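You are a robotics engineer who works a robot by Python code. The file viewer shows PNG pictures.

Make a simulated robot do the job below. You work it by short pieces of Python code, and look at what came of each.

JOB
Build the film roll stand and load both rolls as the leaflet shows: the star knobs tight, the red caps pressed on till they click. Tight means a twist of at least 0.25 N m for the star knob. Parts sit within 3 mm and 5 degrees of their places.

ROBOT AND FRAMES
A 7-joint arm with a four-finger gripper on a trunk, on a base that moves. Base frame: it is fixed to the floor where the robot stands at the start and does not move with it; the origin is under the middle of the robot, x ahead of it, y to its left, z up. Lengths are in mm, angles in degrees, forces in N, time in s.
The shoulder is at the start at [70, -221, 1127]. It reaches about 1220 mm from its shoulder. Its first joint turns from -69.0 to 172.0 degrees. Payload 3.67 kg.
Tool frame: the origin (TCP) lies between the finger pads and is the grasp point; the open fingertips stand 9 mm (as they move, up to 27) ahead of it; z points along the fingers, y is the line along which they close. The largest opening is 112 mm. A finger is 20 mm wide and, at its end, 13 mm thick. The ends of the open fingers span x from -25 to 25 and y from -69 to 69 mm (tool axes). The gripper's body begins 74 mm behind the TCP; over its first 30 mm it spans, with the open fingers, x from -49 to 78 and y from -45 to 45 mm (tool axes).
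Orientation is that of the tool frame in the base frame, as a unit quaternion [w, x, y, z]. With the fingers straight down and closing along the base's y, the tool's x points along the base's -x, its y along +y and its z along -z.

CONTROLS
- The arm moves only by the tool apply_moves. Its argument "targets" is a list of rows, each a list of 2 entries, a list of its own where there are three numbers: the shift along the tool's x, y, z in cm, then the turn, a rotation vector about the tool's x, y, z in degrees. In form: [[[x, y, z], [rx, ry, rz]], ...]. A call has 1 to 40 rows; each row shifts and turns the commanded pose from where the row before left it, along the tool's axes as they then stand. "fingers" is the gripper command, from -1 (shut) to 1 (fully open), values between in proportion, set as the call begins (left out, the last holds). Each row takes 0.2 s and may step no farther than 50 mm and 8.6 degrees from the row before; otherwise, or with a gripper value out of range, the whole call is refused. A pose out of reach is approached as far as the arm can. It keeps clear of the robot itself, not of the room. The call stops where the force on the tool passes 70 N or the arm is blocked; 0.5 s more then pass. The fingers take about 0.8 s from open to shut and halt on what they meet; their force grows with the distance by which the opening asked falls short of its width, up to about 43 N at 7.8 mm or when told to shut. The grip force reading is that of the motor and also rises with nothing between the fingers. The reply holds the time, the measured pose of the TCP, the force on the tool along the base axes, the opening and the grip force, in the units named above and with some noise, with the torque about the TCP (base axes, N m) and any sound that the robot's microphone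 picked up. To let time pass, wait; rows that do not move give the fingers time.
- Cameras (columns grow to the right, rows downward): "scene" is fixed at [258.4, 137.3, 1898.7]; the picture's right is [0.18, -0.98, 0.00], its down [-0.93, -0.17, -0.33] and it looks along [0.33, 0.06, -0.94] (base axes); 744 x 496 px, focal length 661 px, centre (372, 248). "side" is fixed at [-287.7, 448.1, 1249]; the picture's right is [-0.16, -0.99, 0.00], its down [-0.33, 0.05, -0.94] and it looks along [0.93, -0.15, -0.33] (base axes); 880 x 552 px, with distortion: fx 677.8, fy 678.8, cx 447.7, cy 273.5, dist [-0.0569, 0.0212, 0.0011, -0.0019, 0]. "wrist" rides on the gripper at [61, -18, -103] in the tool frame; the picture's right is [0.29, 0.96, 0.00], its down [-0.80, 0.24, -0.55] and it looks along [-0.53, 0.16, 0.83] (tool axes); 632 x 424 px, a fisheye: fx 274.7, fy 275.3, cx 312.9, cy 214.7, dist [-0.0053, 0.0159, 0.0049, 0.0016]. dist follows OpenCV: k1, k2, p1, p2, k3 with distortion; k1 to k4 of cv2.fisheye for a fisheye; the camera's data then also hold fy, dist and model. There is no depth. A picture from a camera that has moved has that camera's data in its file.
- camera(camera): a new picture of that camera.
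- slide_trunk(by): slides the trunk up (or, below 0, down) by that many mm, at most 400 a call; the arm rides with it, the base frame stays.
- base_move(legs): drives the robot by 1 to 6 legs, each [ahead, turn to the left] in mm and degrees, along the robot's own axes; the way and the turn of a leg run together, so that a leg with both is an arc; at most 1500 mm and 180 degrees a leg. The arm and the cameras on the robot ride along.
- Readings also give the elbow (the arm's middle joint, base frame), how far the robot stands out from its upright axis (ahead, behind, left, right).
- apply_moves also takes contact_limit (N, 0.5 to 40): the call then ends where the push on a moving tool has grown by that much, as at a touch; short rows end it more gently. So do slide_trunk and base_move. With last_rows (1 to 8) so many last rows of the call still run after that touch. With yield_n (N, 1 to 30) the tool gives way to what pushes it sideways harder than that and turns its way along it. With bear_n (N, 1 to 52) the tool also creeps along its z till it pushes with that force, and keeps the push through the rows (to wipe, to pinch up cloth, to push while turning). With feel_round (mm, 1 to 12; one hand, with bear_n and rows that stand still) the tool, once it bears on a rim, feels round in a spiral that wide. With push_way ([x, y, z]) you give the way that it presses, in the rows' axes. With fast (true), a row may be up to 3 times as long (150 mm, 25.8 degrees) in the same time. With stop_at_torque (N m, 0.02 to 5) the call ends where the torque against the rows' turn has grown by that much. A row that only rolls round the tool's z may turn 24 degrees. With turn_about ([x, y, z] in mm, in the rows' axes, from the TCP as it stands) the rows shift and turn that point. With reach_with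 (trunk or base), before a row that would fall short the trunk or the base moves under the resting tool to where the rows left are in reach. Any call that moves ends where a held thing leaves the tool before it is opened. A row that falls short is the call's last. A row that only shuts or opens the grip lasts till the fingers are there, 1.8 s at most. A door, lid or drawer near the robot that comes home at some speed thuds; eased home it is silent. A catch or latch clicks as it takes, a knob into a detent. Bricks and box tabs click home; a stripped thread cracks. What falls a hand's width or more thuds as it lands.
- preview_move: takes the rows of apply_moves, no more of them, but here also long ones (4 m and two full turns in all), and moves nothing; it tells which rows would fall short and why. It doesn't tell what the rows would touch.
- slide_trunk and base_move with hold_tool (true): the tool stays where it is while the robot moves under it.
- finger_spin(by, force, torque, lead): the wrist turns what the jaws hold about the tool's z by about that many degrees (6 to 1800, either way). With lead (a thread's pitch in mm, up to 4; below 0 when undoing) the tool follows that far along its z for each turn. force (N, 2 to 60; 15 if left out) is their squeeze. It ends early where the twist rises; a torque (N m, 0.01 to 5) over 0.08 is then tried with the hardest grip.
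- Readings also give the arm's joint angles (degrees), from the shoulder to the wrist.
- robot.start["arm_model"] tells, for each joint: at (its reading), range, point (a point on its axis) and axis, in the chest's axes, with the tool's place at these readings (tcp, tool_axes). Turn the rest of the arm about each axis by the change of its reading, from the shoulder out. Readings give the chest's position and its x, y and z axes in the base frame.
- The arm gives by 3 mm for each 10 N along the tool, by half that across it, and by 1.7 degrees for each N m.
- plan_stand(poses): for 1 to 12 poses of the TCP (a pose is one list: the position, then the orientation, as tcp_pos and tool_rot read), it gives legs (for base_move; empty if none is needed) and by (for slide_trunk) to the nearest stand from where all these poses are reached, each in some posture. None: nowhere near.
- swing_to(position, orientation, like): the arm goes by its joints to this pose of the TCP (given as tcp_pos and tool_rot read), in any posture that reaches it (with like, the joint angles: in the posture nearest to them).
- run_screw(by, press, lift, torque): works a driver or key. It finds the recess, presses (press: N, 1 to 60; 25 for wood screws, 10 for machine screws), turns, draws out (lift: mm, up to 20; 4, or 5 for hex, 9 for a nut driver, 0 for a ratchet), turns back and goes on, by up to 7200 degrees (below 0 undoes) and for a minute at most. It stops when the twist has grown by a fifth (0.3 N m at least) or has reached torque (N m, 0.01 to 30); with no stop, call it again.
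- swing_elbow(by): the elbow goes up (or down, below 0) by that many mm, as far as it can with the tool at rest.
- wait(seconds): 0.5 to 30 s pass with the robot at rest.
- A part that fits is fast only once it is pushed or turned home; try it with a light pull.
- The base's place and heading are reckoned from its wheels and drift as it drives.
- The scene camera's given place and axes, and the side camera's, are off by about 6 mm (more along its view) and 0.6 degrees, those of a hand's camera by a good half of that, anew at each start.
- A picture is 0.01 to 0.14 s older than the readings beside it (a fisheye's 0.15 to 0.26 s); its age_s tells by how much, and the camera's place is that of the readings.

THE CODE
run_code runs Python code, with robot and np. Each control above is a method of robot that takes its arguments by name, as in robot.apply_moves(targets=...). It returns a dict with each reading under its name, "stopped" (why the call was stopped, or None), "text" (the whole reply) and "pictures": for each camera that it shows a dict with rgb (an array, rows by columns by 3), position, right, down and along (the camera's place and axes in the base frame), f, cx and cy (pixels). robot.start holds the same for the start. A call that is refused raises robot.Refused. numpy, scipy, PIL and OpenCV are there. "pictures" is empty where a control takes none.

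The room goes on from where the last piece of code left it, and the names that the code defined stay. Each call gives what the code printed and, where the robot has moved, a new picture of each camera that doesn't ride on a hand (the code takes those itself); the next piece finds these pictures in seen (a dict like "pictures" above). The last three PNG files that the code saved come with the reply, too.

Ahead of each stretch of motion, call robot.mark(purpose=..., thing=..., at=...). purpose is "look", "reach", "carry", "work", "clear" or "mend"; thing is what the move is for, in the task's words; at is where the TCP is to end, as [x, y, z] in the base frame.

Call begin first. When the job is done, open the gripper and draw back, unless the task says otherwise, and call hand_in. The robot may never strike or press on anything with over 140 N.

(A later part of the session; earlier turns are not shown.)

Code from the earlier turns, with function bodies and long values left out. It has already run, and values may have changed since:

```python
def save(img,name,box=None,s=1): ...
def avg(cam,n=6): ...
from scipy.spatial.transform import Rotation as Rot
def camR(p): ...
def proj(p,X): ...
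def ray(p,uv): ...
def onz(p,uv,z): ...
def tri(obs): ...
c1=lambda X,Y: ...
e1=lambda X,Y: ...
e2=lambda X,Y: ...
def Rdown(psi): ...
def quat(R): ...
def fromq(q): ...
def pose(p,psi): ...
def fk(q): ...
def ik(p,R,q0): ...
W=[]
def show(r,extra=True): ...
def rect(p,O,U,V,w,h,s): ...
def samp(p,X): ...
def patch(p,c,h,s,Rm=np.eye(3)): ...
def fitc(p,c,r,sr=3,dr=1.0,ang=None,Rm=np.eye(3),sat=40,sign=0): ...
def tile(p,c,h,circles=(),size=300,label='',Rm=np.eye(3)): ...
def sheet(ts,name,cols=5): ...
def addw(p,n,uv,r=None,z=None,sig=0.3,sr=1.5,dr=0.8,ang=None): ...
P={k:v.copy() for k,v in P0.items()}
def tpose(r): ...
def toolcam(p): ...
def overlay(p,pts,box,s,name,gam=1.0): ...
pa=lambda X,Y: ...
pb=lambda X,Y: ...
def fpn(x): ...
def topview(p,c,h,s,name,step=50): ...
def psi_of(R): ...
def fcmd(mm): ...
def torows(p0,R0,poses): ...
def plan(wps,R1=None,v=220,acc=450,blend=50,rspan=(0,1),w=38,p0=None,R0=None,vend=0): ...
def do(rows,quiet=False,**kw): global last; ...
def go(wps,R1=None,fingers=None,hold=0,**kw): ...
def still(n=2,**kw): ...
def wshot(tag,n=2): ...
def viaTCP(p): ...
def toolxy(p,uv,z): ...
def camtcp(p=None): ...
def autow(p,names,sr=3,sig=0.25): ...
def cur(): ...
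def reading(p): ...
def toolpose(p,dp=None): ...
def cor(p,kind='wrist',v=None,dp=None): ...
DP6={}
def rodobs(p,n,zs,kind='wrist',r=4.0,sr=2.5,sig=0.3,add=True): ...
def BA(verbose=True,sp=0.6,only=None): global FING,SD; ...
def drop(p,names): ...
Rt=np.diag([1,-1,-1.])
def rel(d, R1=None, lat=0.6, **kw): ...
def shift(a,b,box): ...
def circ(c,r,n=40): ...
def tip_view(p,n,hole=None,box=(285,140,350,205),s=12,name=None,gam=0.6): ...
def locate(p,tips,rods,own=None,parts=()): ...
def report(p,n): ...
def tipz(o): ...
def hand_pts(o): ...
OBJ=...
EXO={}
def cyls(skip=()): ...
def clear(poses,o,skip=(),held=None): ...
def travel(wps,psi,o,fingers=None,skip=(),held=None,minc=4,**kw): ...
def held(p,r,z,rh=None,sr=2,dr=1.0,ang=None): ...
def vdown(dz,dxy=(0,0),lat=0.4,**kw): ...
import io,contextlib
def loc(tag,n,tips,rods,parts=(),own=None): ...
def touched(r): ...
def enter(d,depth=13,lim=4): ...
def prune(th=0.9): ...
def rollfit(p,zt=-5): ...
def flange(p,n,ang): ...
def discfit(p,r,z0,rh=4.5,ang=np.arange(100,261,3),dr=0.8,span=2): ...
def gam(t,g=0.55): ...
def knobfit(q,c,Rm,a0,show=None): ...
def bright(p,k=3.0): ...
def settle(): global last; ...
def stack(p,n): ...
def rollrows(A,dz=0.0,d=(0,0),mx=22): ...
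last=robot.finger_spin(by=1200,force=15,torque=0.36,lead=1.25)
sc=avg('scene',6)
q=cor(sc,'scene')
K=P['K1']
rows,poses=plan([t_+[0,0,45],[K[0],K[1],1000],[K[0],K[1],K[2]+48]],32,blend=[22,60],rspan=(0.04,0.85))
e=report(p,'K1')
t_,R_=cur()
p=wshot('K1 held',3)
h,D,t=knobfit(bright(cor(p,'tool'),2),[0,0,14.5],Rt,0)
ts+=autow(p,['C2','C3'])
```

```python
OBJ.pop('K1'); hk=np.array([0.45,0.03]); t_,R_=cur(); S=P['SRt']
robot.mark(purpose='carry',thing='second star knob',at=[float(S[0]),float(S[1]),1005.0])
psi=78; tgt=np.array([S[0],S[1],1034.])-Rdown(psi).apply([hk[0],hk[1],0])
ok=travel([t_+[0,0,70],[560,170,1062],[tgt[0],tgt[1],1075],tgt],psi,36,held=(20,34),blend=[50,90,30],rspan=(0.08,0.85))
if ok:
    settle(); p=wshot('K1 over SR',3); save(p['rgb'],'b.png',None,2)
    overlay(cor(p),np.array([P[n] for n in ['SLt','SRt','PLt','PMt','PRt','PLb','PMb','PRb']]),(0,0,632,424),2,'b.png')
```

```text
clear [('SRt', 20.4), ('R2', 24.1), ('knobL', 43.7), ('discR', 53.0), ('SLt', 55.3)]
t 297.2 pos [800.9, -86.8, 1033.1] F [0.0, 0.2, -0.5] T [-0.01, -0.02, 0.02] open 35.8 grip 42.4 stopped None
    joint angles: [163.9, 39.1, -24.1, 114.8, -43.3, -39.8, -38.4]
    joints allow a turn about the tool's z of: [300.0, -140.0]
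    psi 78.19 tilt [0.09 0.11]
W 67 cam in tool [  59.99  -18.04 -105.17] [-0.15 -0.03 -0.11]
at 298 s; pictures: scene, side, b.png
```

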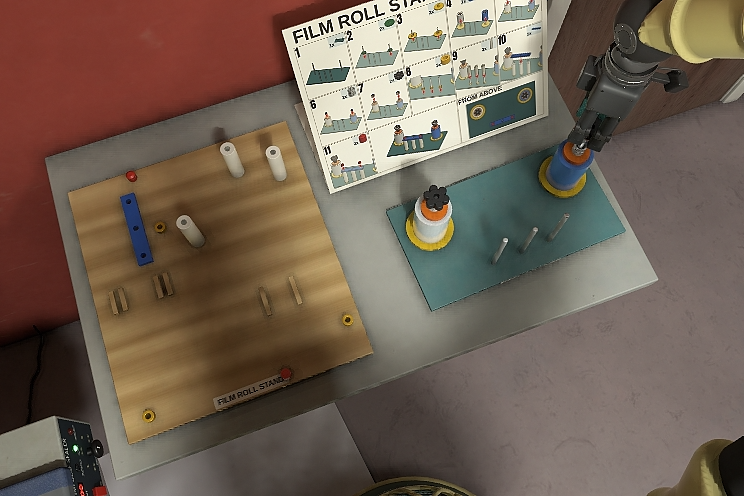

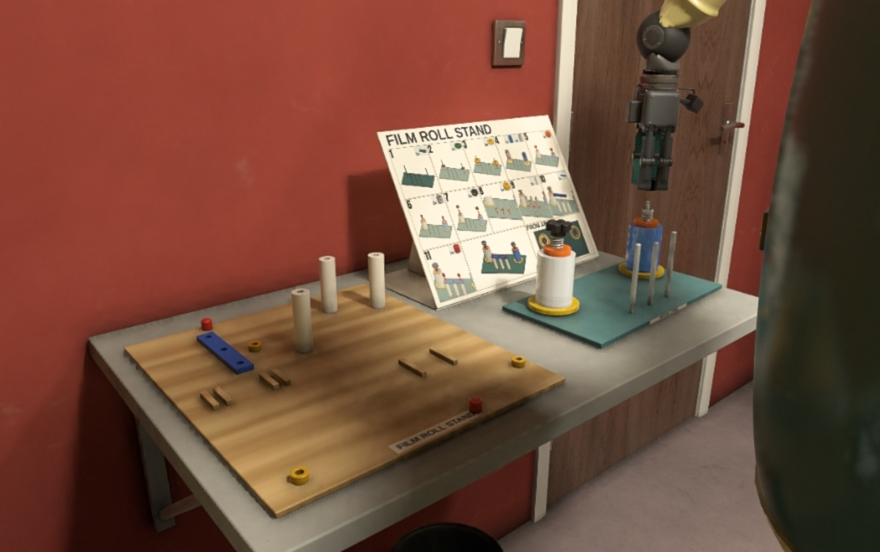

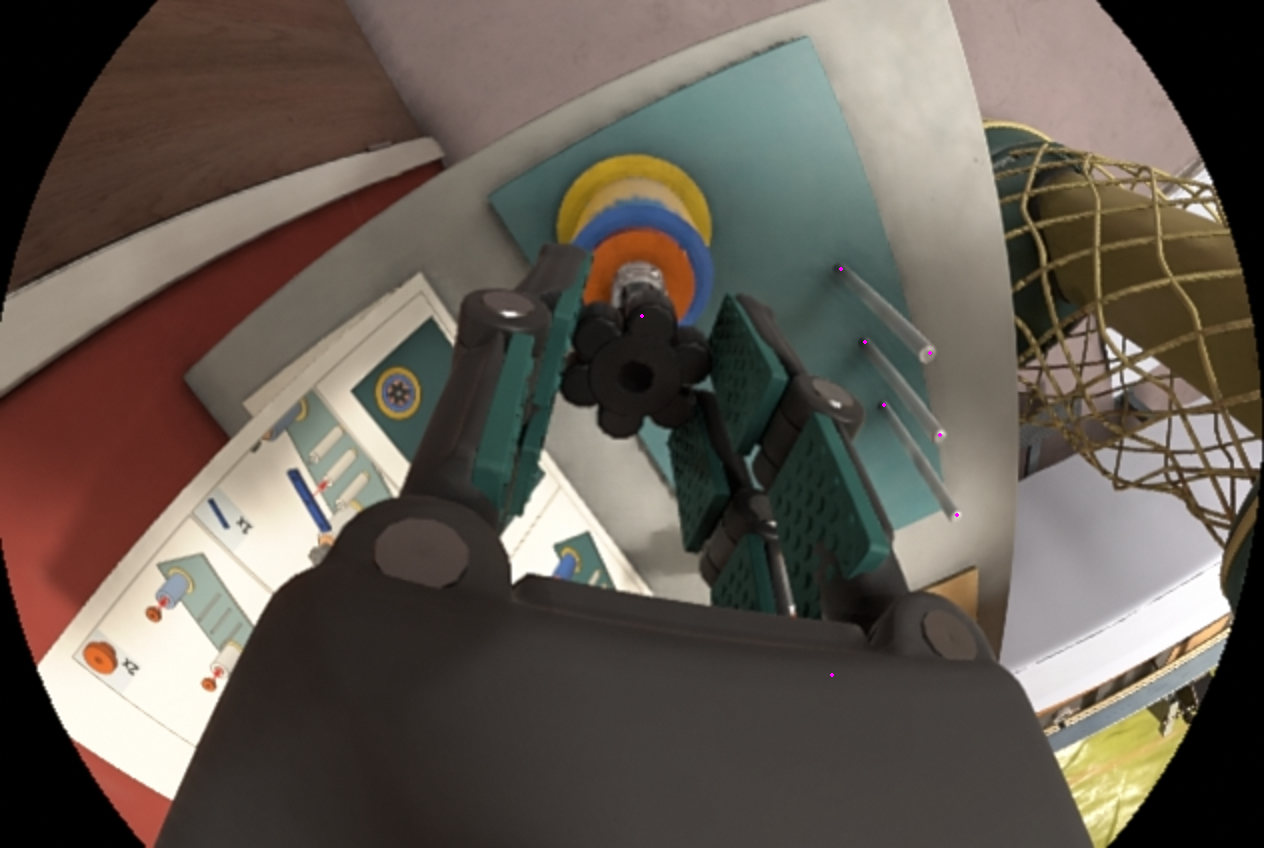

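```python
RODS_K2=[('PLt',875,940,3),('PMt',875,930,3),('PRt',875,935,3)]
def reloc(p,n,tips,rods,parts=(),own=None):
    for k in range(2):
        with contextlib.redirect_stdout(io.StringIO()): ts=locate(p,tips,rods,own,parts); BA(False,sp=1.0)
    print('dp',DP6[id(p)]); e=report(p,n); sheet(ts,'a.png',6); return e
e=reloc(p,'SRt',['PLt','PMt','PRt'],RODS_K2); stack(p,'SRt')
h,D,t=knobfit(bright(cor(p,'tool'),2),[0,0,13.6],Rt,0)
for k in (55,56,57,58,59): print(k,W[k]['tag'])
```

```text
dp [-0.25 -0.69  0.15 -0.02  0.   -0.03]
SRt in tool [ 0.46  2.57 54.95] tool [ 800.46  -87.44 1034.55] tilt [0.08 0.12]
stack off rod (world) [[0.17, -0.66], [-0.13, 0.53], [0.17, -0.26]]
hole [ 0.34  0.18 13.6 ] 4.29 lobes [ 0.77 -0.05 13.6 ] [13.57 13.71 13.61] [6.4 6.2 5.9 5.9 5.2 5.7]
55 Sp on SR
56 Sp on SR b
57 over K2
58 K2 gripped
59 over SL K
at 298 s; pictures: a.png
```

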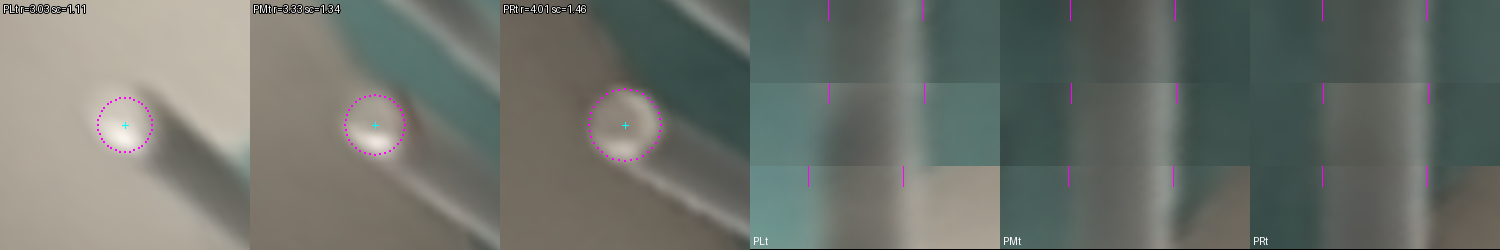

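```python
print(prune()); BA(False,sp=1.0); e=report(p,'SRt'); hk=np.array([0.45,0.08])
vdown(e[2]-38,e[:2]-hk,v=50,acc=150); settle()
p=wshot('K1 over SR b',3); RODS_K2=[('PLt',875,920,3),('PMt',875,920,3),('PRt',875,935,3)]
e=reloc(p,'SRt',['PLt','PMt','PRt'],RODS_K2); stack(p,'SRt')
```

```text
4
chi2/n 0.56 wrist [-2.12  1.1  -3.65 -0.07  0.17 -0.42] sd [0.13 0.27 0.49 0.02 0.03 0.03] cam in tool [  61.44  -20.35 -107.15]
SRt in tool [ 0.43  2.72 55.03] tool [ 800.58  -87.5  1034.64] tilt [0.08 0.11]
t 298.7 pos [798.7, -86.0, 1016.0] F [-0.2, -0.7, -0.4] T [-0.01, 0.02, 0.01] open 35.8 grip 42.5 stopped None
    joint angles: [162.2, 39.4, -24.1, 115.2, -43.9, -37.7, -37.8]
    joints allow a turn about the tool's z of: [300.0, -140.0]
    psi 78.2 tilt [0.05 0.18]
W 68 cam in tool [  62.4   -17.73 -104.48] [-0.06  0.05 -0.05]
dp [ 0.18  0.04  0.19 -0.03  0.03 -0.03]
SRt in tool [ 0.93  0.65 37.09] tool [ 798.7   -86.58 1016.7 ] tilt [0.03 0.15]
stack off rod (world) [[0.87, -1.14], [0.07, 0.57], [0.53, -0.21]]
at 299 s; pictures: scene, side, a.png
```

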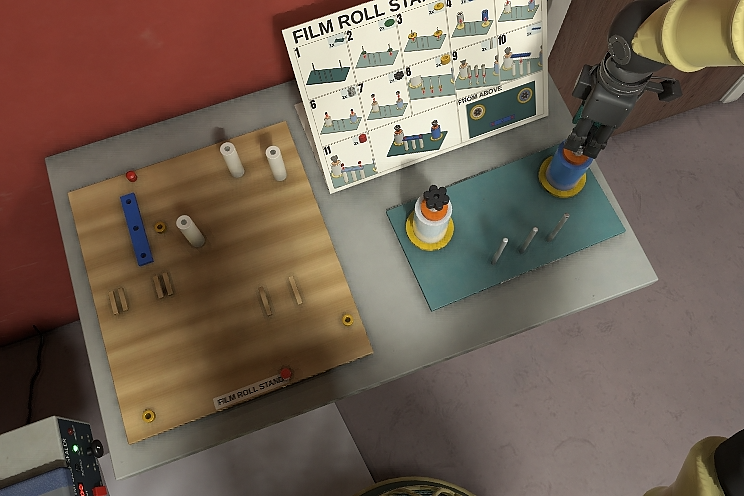

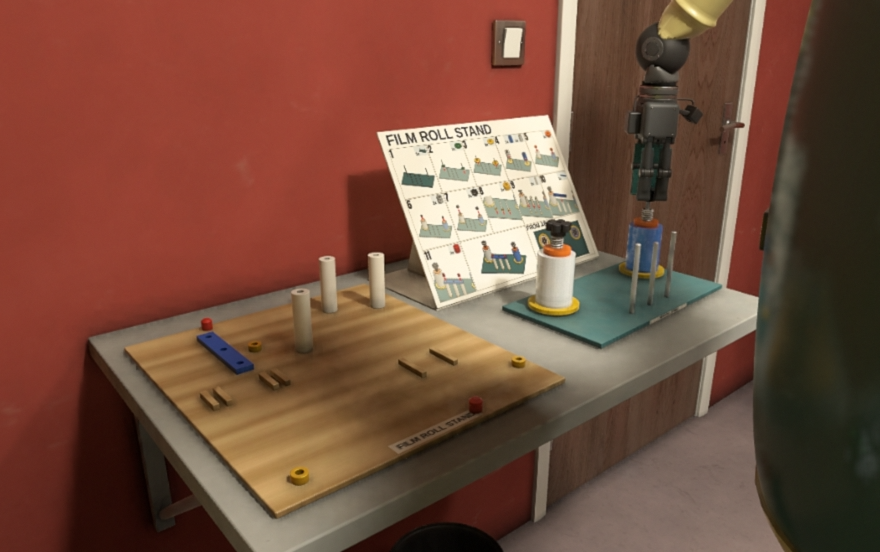

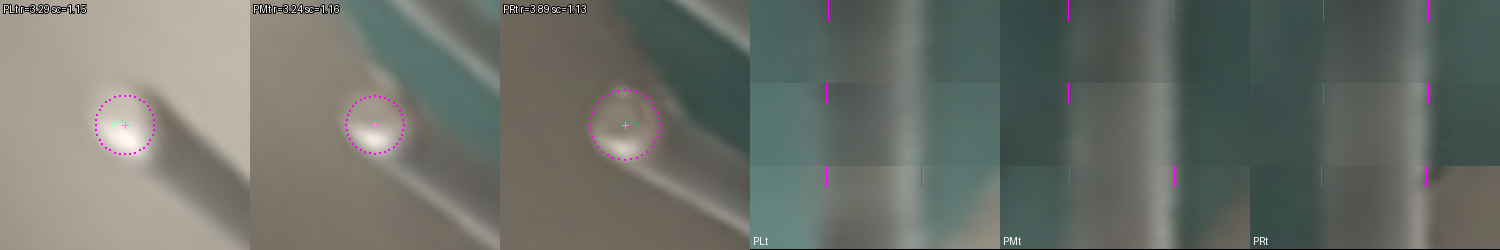

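```python
r=enter([0.5,0.35],depth=14,lim=4); print(cur()[0])
```

```text
t 300.8 pos [797.5, -86.6, 1012.5] F [1.2, -0.9, 0.0] T [0.01, -0.02, -0.04] open 35.8 grip 42.1 stopped stopped in row 5: the force on the tool changed by as much as was asked; the commanded pose now lies on the row's line, as far along as the tool got
    joint angles: [161.8, 39.3, -24.2, 115.4, -44.0, -37.2, -37.7]
    joints allow a turn about the tool's z of: [300.0, -140.0]
    stopped in row 5: the force on the tool changed by as much as was asked; the commanded pose now lies on the row's line, as far along as the tool got
    psi 78.2 tilt [0.18 0.08]
[ 798.21  -86.99 1012.55]
at 301 s; pictures: scene, side
```

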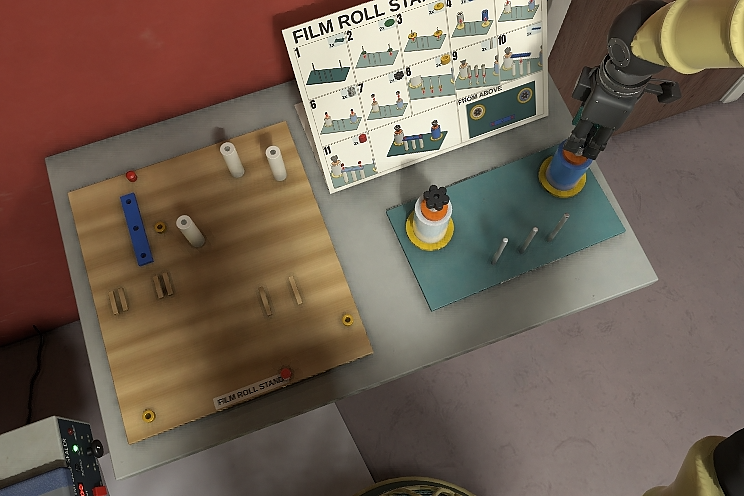

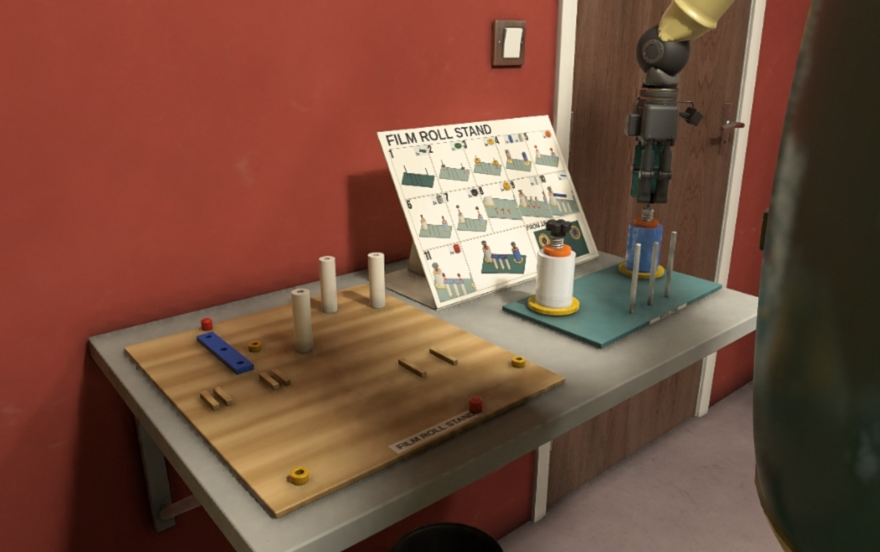

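```python
settle(); show(last)
p=wshot('K1 on SR rim',4); e=reloc(p,'SRt',['PLt','PMt','PRt'],RODS_K2); stack(p,'SRt')
h,D,t=knobfit(bright(cor(p,'tool'),2),[0,0,13.6],Rt,0)
print(cur()[1].inv().apply(last['ft_force']))
```

```text
t 301.3 pos [797.4, -86.6, 1012.5] F [1.9, 0.6, -1.6] T [0.0, -0.07, 0.04] open 35.8 grip 42.2 stopped None
    mean force: [1.52, 0.04, -0.3]
    joint angles: [161.8, 39.3, -24.2, 115.4, -44.0, -37.2, -37.7]
W 69 cam in tool [  60.87  -19.37 -103.92] [-0.05 -0.28 -0.06]
dp [ 0.22 -0.1   1.24  0.01  0.04 -0.04]
SRt in tool [ 0.43  0.47 34.2 ] tool [ 798.33  -87.04 1013.79] tilt [0.15 0.17]
stack off rod (world) [[0.85, -1.18], [0.36, 0.28], [0.82, -0.47]]
hole [ 0.41  0.73 13.6 ] 4.29 lobes [ 0.85  0.03 13.6 ] [13.56 13.59 13.39] [5.8 6.  6.  5.8 5.9 6. ]
[-0.97 -1.73  1.61]
at 301 s; pictures: scene, side, a.png
```

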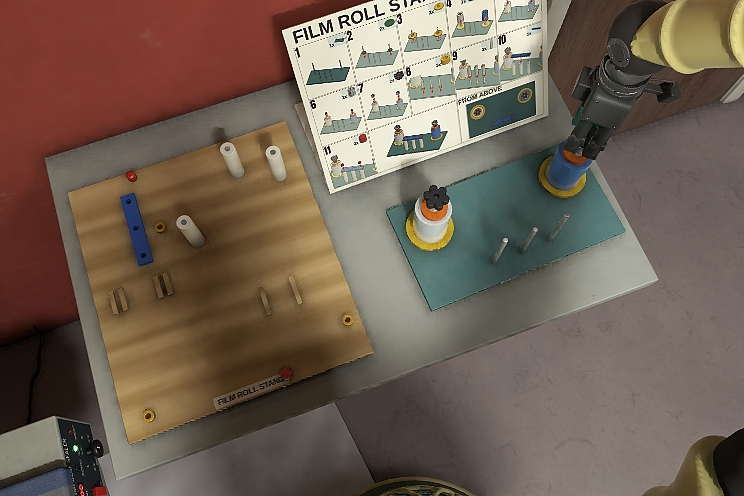

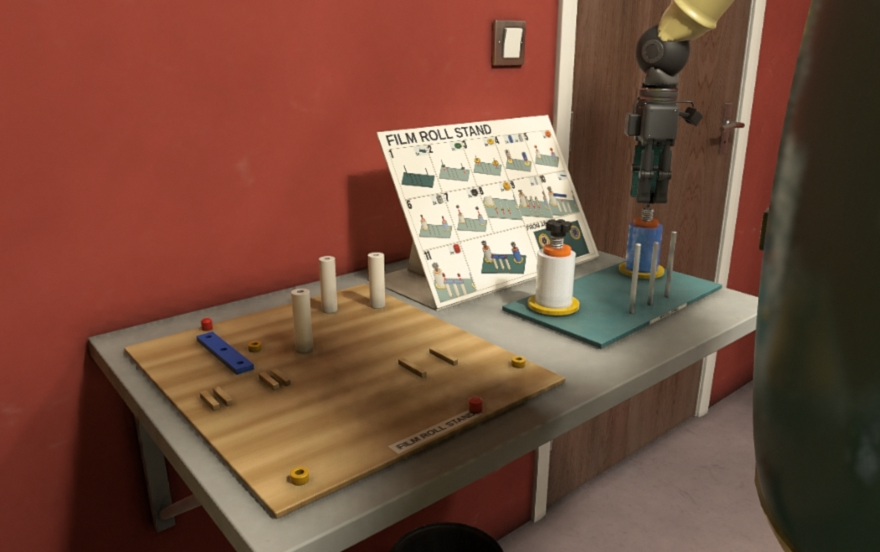

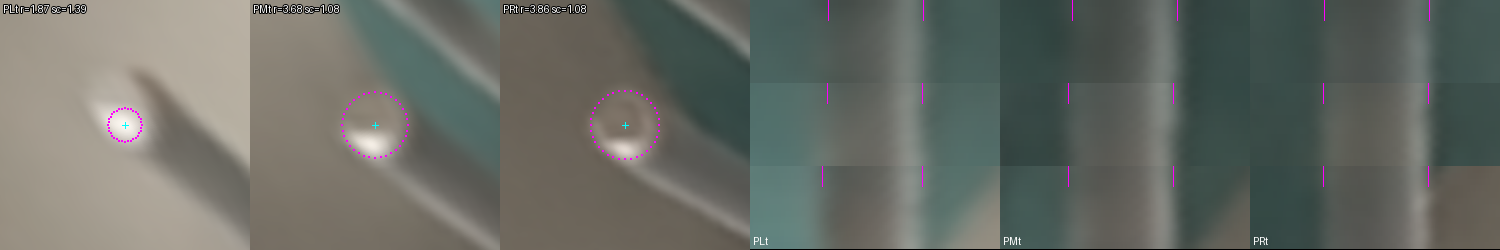

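```python
drop(p,['PLt']); prune()
rows=[[[-0.012,-0.055,0.03],[0,0,0]],[[0,0,0.1],[0,0,0]],[[0,0,0.15],[0,0,0]]]+[[[0,0,0.22],[0,0,0]]]*3
r=do(rows,contact_limit=5); print(cur()[0])
```

```text
t 303.1 pos [798.0, -86.0, 1005.7] F [1.5, 1.2, -0.6] T [-0.03, -0.05, -0.01] open 35.8 grip 42.4 stopped stopped in row 6: the force on the tool changed by as much as was asked; the commanded pose now lies on the row's line, as far along as the tool got
    joint angles: [161.0, 39.4, -24.1, 115.3, -44.2, -36.4, -37.6]
    joints allow a turn about the tool's z of: [300.0, -150.0]
    stopped in row 6: the force on the tool changed by as much as was asked; the commanded pose now lies on the row's line, as far along as the tool got
    psi 78.24 tilt [0.12 0.1 ]
[ 798.16  -85.9  1005.78]
at 303 s; pictures: scene, side
```

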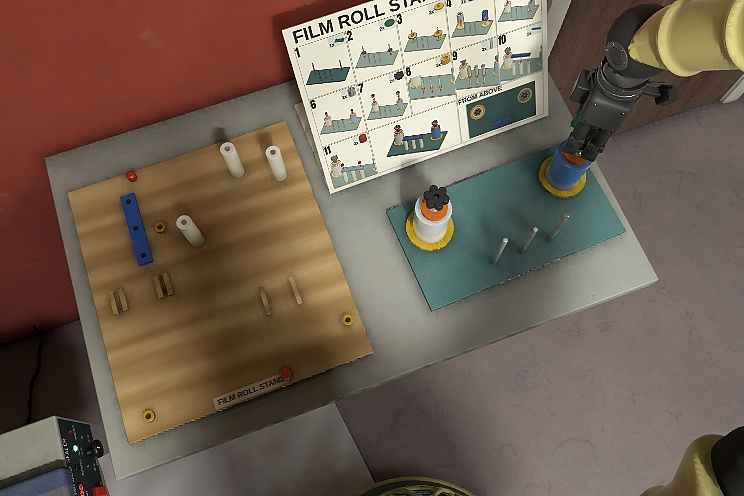

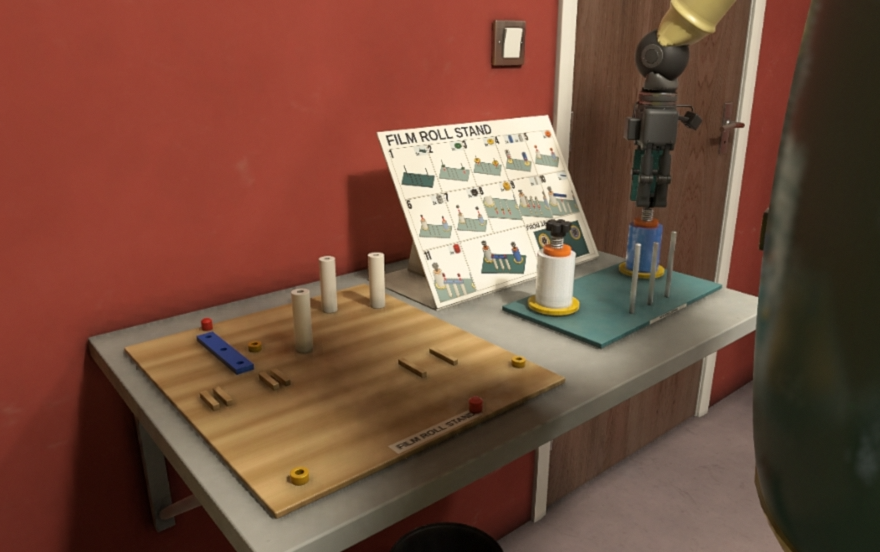

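```python
t_,R_=cur(); poses=[(t_-[0,0,5],R_*Rot.from_rotvec([0,0,np.radians(a)])) for a in range(0,360,10)]
clear(poses,50,skip=['SRt','discR'])
robot.mark(purpose='work',thing='star knob on the right spindle',at=[798,-87,1000.5])
rows=rollrows(240,mx=20); print(robot.preview_move(targets=rows+rollrows(-300))['text'])
r=do(rows,bear_n=4,stop_at_torque=0.2,turn_about=[0.45,0.05,0]); print(cur()[0], r['elbow'])
```

```text
clear [('rollR', 37.9), ('PRt', 72.1), ('PMt', 109.6), ('leaflet', 128.0), ('PLt', 151.2)]
every row is in reach
t 306.9 pos [797.5, -87.5, 1004.6] F [-0.4, -2.4, 1.0] T [-0.05, -0.04, 0.06] open 35.8 grip 41.8 stopped None
    joint angles: [132.3, 1.8, -48.6, 115.2, 53.8, -42.1, 120.0]
    joints allow a turn about the tool's z of: [60.0, -360.0]
    psi -161.9 tilt [-0.18  0.16]
[ 797.68  -87.29 1004.21] [524.5, 115.6, 1570.9]
at 307 s; pictures: scene, side
```

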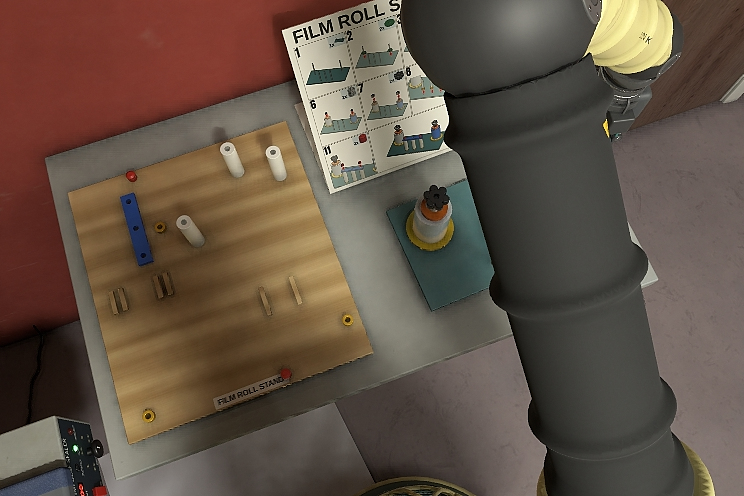

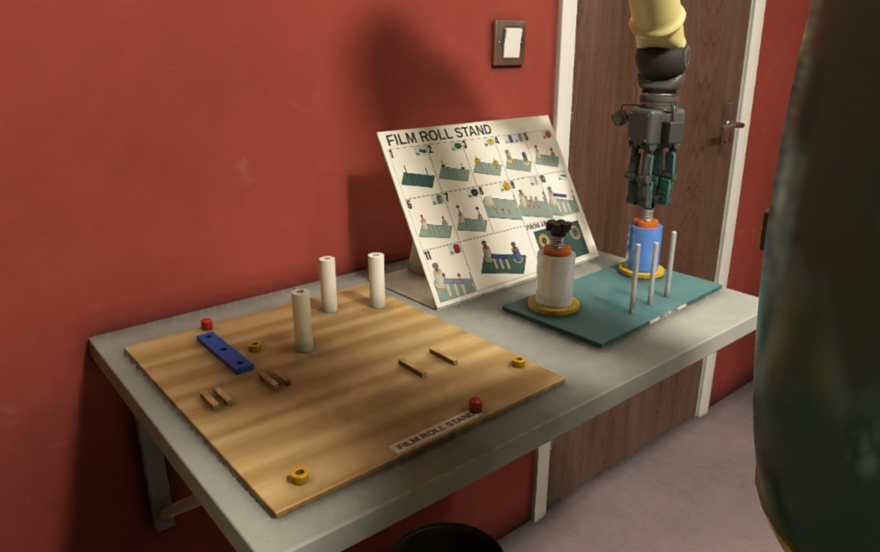

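```python
Z=[[[0,0,0],[0,0,0]]]
tot=240
for back in (360,300,300):
    do(Z+rollrows(-back),fingers=fcmd(50),quiet=True); print('back',last['joint_angles'] if 'joint_angles' in last else '',last['elbow'],last['tcp_pos'],last['stopped'])
    if last['stopped']: break
    do(Z,fingers=fcmd(32),quiet=True); print('  grip',last['opening'],last['grip_force'],last['ft_force'])
    r=do(rollrows(300,mx=21),bear_n=3,stop_at_torque=0.15)
    if r['stopped']: break
    tot+=300
print(tot,cur()[0])
```

```text
back  [550.6, -384.6, 1511.4] [796.1, -86.3, 1003.3] None
  grip 36.2 16.5 [3.1, -1.6, 2.0]
t 317.1 pos [798.5, -87.5, 1003.3] F [2.5, -2.9, 4.9] T [0.08, 0.05, 0.0] open 36.2 grip 17.0 stopped None
    joint angles: [136.2, 5.5, -44.9, 115.4, 46.6, -37.0, 65.4]
    joints allow a turn about the tool's z of: [120.0, -330.0]
    psi -101.8 tilt [ 0.28 -0.01]
back  [551.6, -343.0, 1547.9] [797.7, -87.5, 1001.4] None
  grip 36.0 16.8 [-0.7, -2.2, 1.2]
t 327.0 pos [798.3, -88.4, 1000.4] F [2.4, -4.6, 2.3] T [0.0, 0.03, 0.04] open 36.0 grip 16.3 stopped None
    joint angles: [132.6, 2.2, -48.0, 115.4, 53.7, -40.8, 60.1]
    joints allow a turn about the tool's z of: [120.0, -330.0]
    psi -101.91 tilt [ 0.34 -0.05]
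back  [552.3, -335.6, 1556.4] [797.3, -87.4, 1001.5] None
  grip 36.1 16.9 [2.3, -0.6, 0.9]
t 337.5 pos [798.0, -86.7, 999.5] F [1.6, -1.7, 0.1] T [-0.03, 0.09, 0.03] open 36.1 grip 17.2 stopped None
    joint angles: [131.9, 1.8, -48.5, 115.4, 55.0, -41.6, 59.0]
    joints allow a turn about the tool's z of: [120.0, -330.0]
    psi -101.79 tilt [ 0.23 -0.03]
1140 [797.54 -86.82 998.97]
at 337 s; pictures: scene, side
```

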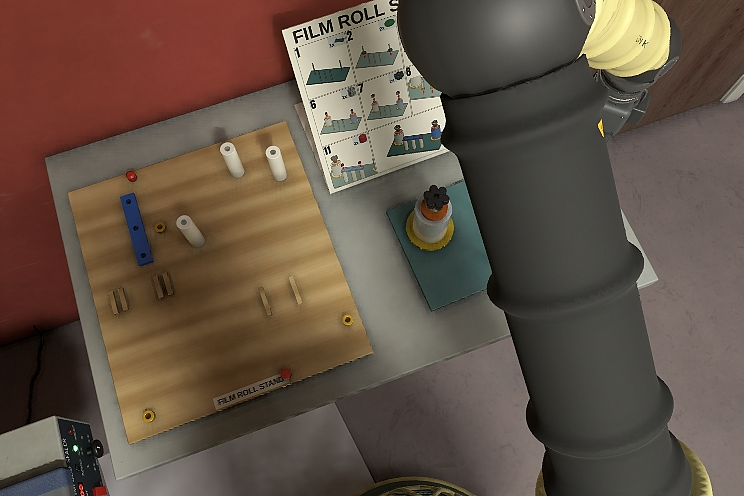

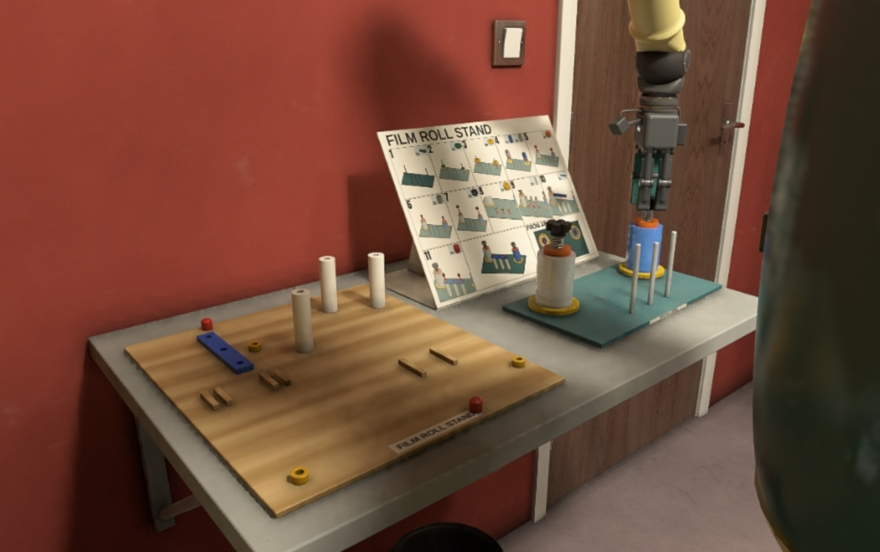

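```python
do(Z+rollrows(-300),fingers=fcmd(50),quiet=True); print(last['elbow'],last['tcp_pos'],last['stopped'])
last=robot.finger_spin(by=720,force=15,torque=0.36,lead=1.25); print(last['text']); print(cur()[0],psi_of(cur()[1]))
p=wshot('K1 spun',4); save(p['rgb'],'b.png',None,2)
```

```text
[551.8, -340.6, 1548.8] [798.6, -86.9, 997.0] None
time: 364.9
tcp_pos: [799.9, -85.5, 997.1]
tool_rot: [-0.002, -0.425, 0.905, 0.004]
ft_force: [0.0, -0.1, 0.4]
mean force: [0.39, -0.03, -0.13]
ft_torque: [0.01, 0.02, -0.03]
opening: 53.5
grip_force: 0.1
joint angles: [151.3, 25.3, -31.0, 115.0, -8.4, -28.2, -40.0]
elbow: [547.7, -130.2, 1628.6]
trunk travel left (down, up): [-685.0, 155.0]
robot x, y, heading: [-0.0, 1.1, 41.8]
stands out: [607.0, 280.0, 300.0, 665.0]
chest position: [1.5, -1.8, 1236.6]
chest axes: [[0.745, 0.6671, -0.0002], [-0.6671, 0.745, 0.0006], [0.0005, -0.0004, 1.0]]
fingers rolled: 314.0
strokes: 4
stopped: the twist at the wrist rose to the torque asked for
[799.09 -86.07 997.15] 50.28138479573966
W 70 cam in tool [  63.07  -17.22 -103.54] [-0.12  0.07 -0.06]
at 365 s; pictures: scene, side, b.png
```

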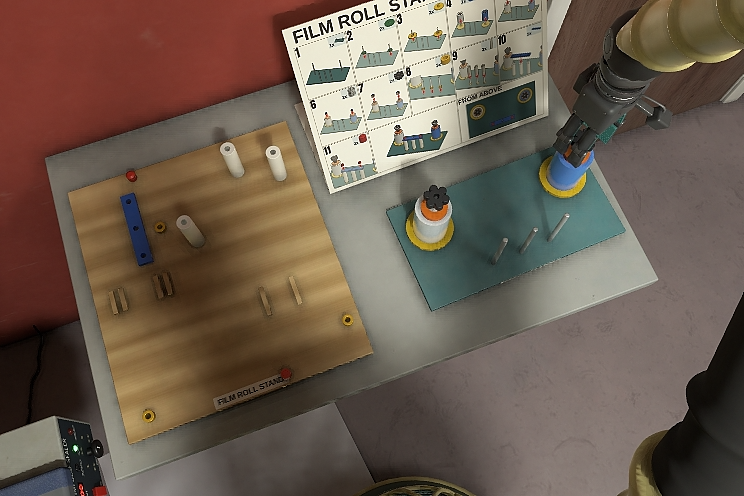

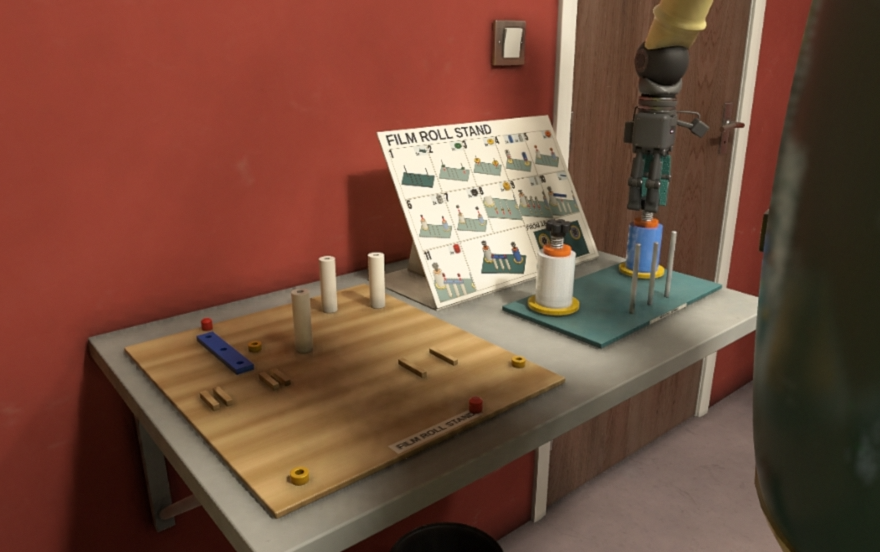

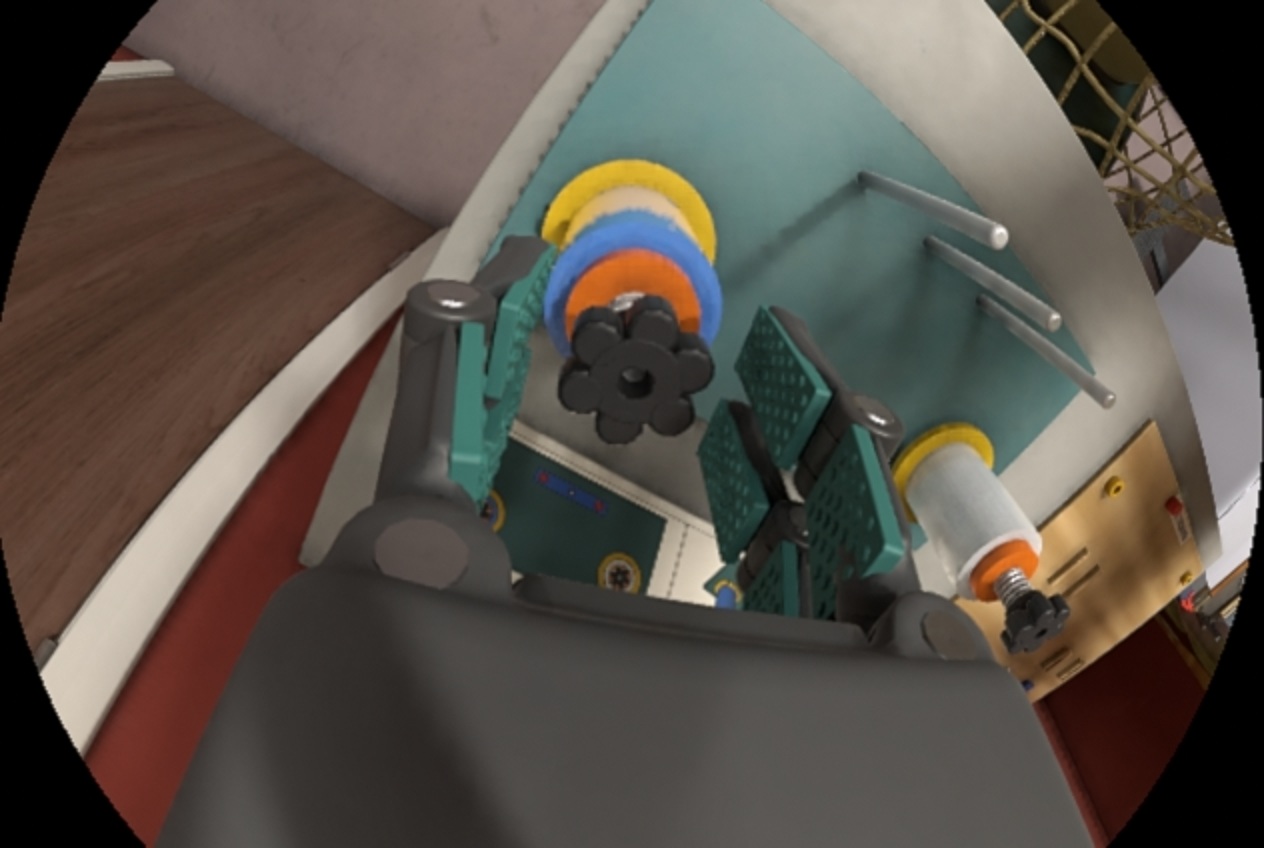

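```python
save(p['rgb'],'c.png',(450,255,560,345),8)
EXO['knobR']=(P['SRt'][:2].copy(),20,988)
t_,R_=cur(); K=P['C2']
robot.mark(purpose='reach',thing='first yellow spacer',at=[float(K[0]),float(K[1]),877.0])
ok=travel([t_+[0,0,56],[600,60,1045],[K[0],K[1],985],[K[0],K[1],K[2]+48]],123,54,skip=['C2'],blend=[24,90,50],rspan=(0.05,0.85))
if ok:
    settle(); p=wshot('C2 hover',3); save(p['rgb'],'b.png',None,2)
    ts=autow(p,['C2']); sheet(ts,'a.png',6)
```

```text
clear [('knobR', 7.0), ('SRt', 23.0), ('knobL', 28.5), ('discR', 29.0), ('rollR', 37.4)]
t 368.5 pos [482.2, 227.3, 902.8] F [0.1, 0.3, 0.3] T [0.01, 0.0, -0.03] open 53.5 grip 0.0 stopped None
    joint angles: [138.4, -4.1, 7.6, 133.9, -23.1, -4.8, -49.7]
    joints allow a turn about the tool's z of: [180.0, -170.0]
    psi 122.9 tilt [-0.06  0.05]
W 71 cam in tool [  62.    -19.25 -102.65] [-0.02 -0.1   0.04]
at 369 s; pictures: scene, side, c.png, b.png, a.png
```

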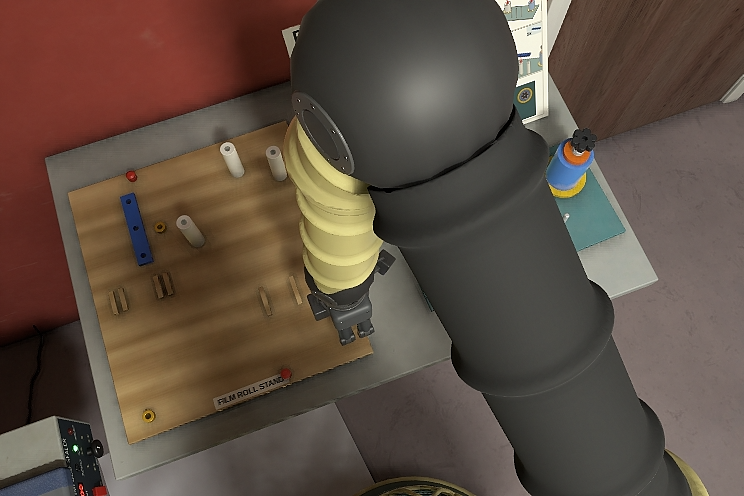

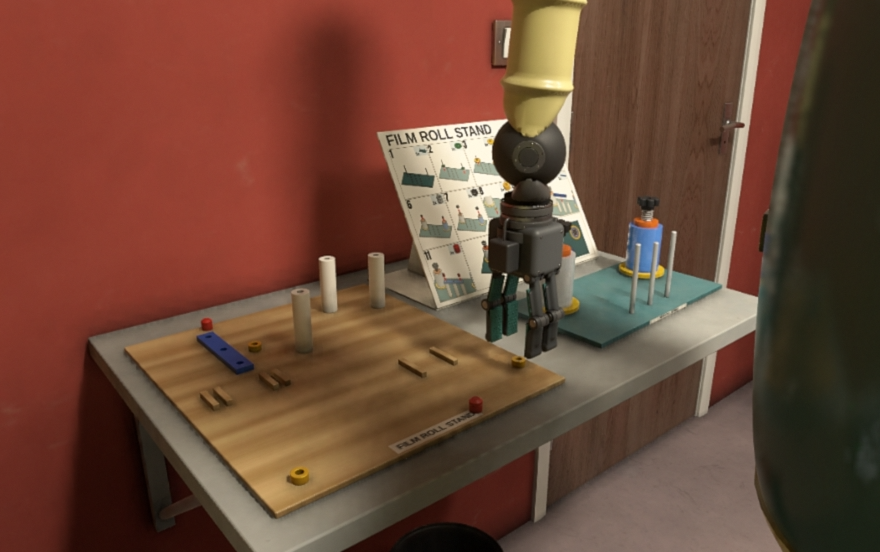

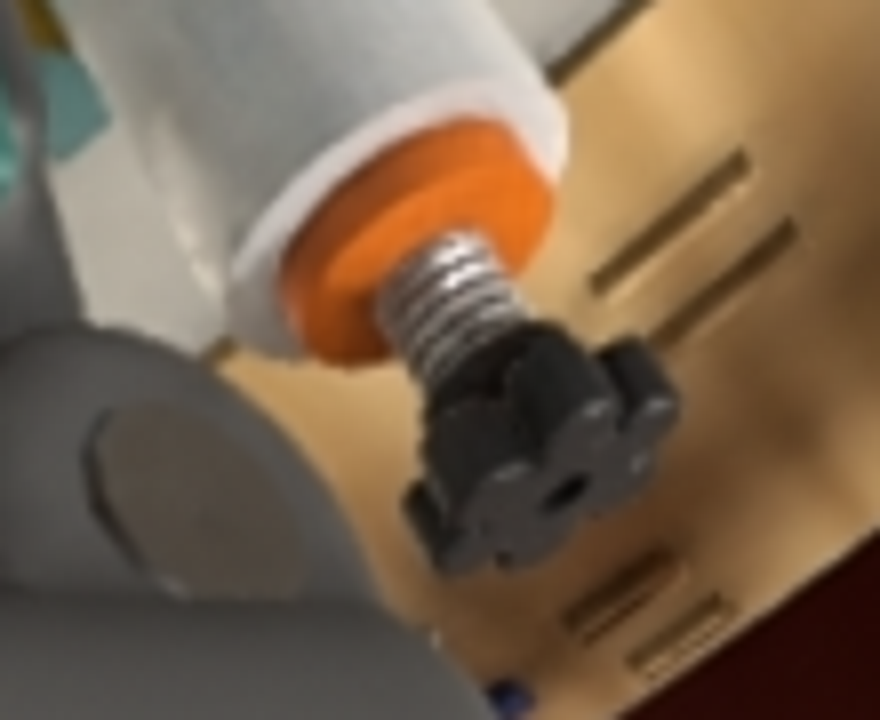

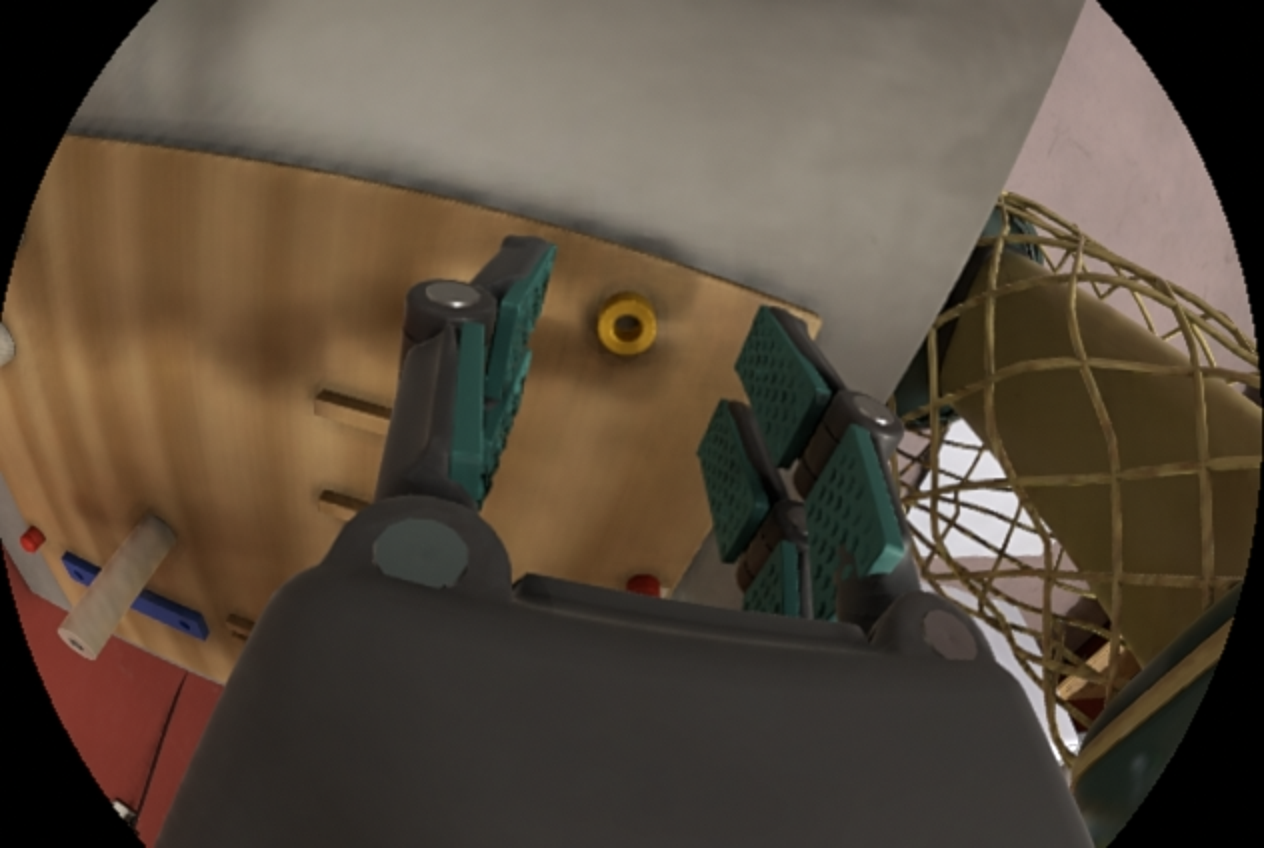

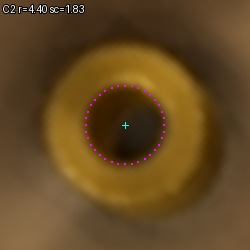

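```python
BA(False,sp=1.0); e=report(p,'C2')
rel([e[0],e[1],e[2]-22],None,v=70,acc=200,fingers=30)
print(cur()[0])
still(2,fingers=fcmd(8)); settle()
p=wshot('C2 held',3); save(p['rgb'],'b.png',None,2)
t=discfit(p,9,22,rh=4.35,ang=np.r_[np.arange(-25,26,3),np.arange(155,206,3)],dr=0.5,span=1); t.save('c.png'); show(last)
```

```text
chi2/n 0.55 wrist [-2.13  1.1  -3.68 -0.07  0.17 -0.43] sd [0.13 0.27 0.48 0.02 0.03 0.03] cam in tool [  61.46  -20.37 -107.17]
C2 in tool [-1.21 -1.26 47.41] tool [483.5  226.79 902.44] tilt [-0.01  0.12]
t 370.1 pos [484.3, 229.4, 876.7] F [0.4, -0.7, 0.4] T [-0.03, -0.01, -0.01] open 29.8 grip 0.0 stopped None
    joint angles: [134.9, -5.5, 6.8, 132.7, -23.1, -2.2, -49.3]
    joints allow a turn about the tool's z of: [210.0, -180.0]
    psi 122.83 tilt [-0.08  0.07]
[484.62 229.79 876.01]
t 371.1 pos [484.0, 228.8, 876.3] F [-0.8, 0.2, 1.1] T [-0.01, 0.0, -0.03] open 14.0 grip 27.8 stopped None
    mean force: [-0.27, 0.08, 0.63]
    joint angles: [135.0, -5.4, 6.8, 132.7, -23.1, -2.3, -49.3]
    joints allow a turn about the tool's z of: [210.0, -180.0]
    psi 122.87 tilt [-0.1   0.07]
W 72 cam in tool [  61.5   -19.81 -104.13] [-0.02  0.02 -0.01]
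rim [ 0.02  0.76 21.  ] 8.9 hole [-0.15  0.56 21.  ] 4.37 0.84
rim [-0.45  0.91 22.  ] 8.98 hole [-0.61  0.72 22.  ] 4.4 0.84
rim [-0.91  1.05 23.  ] 9.05 hole [-1.09  0.89 23.  ] 4.43 0.84
t 371.6 pos [484.0, 228.8, 876.3] F [-0.7, -0.5, 0.3] T [0.05, -0.01, -0.01] open 14.0 grip 27.8 stopped None
    mean force: [-0.11, 0.28, 0.38]
    joint angles: [135.0, -5.4, 6.8, 132.7, -23.1, -2.3, -49.3]
at 372 s; pictures: scene, side, b.png, c.png
```

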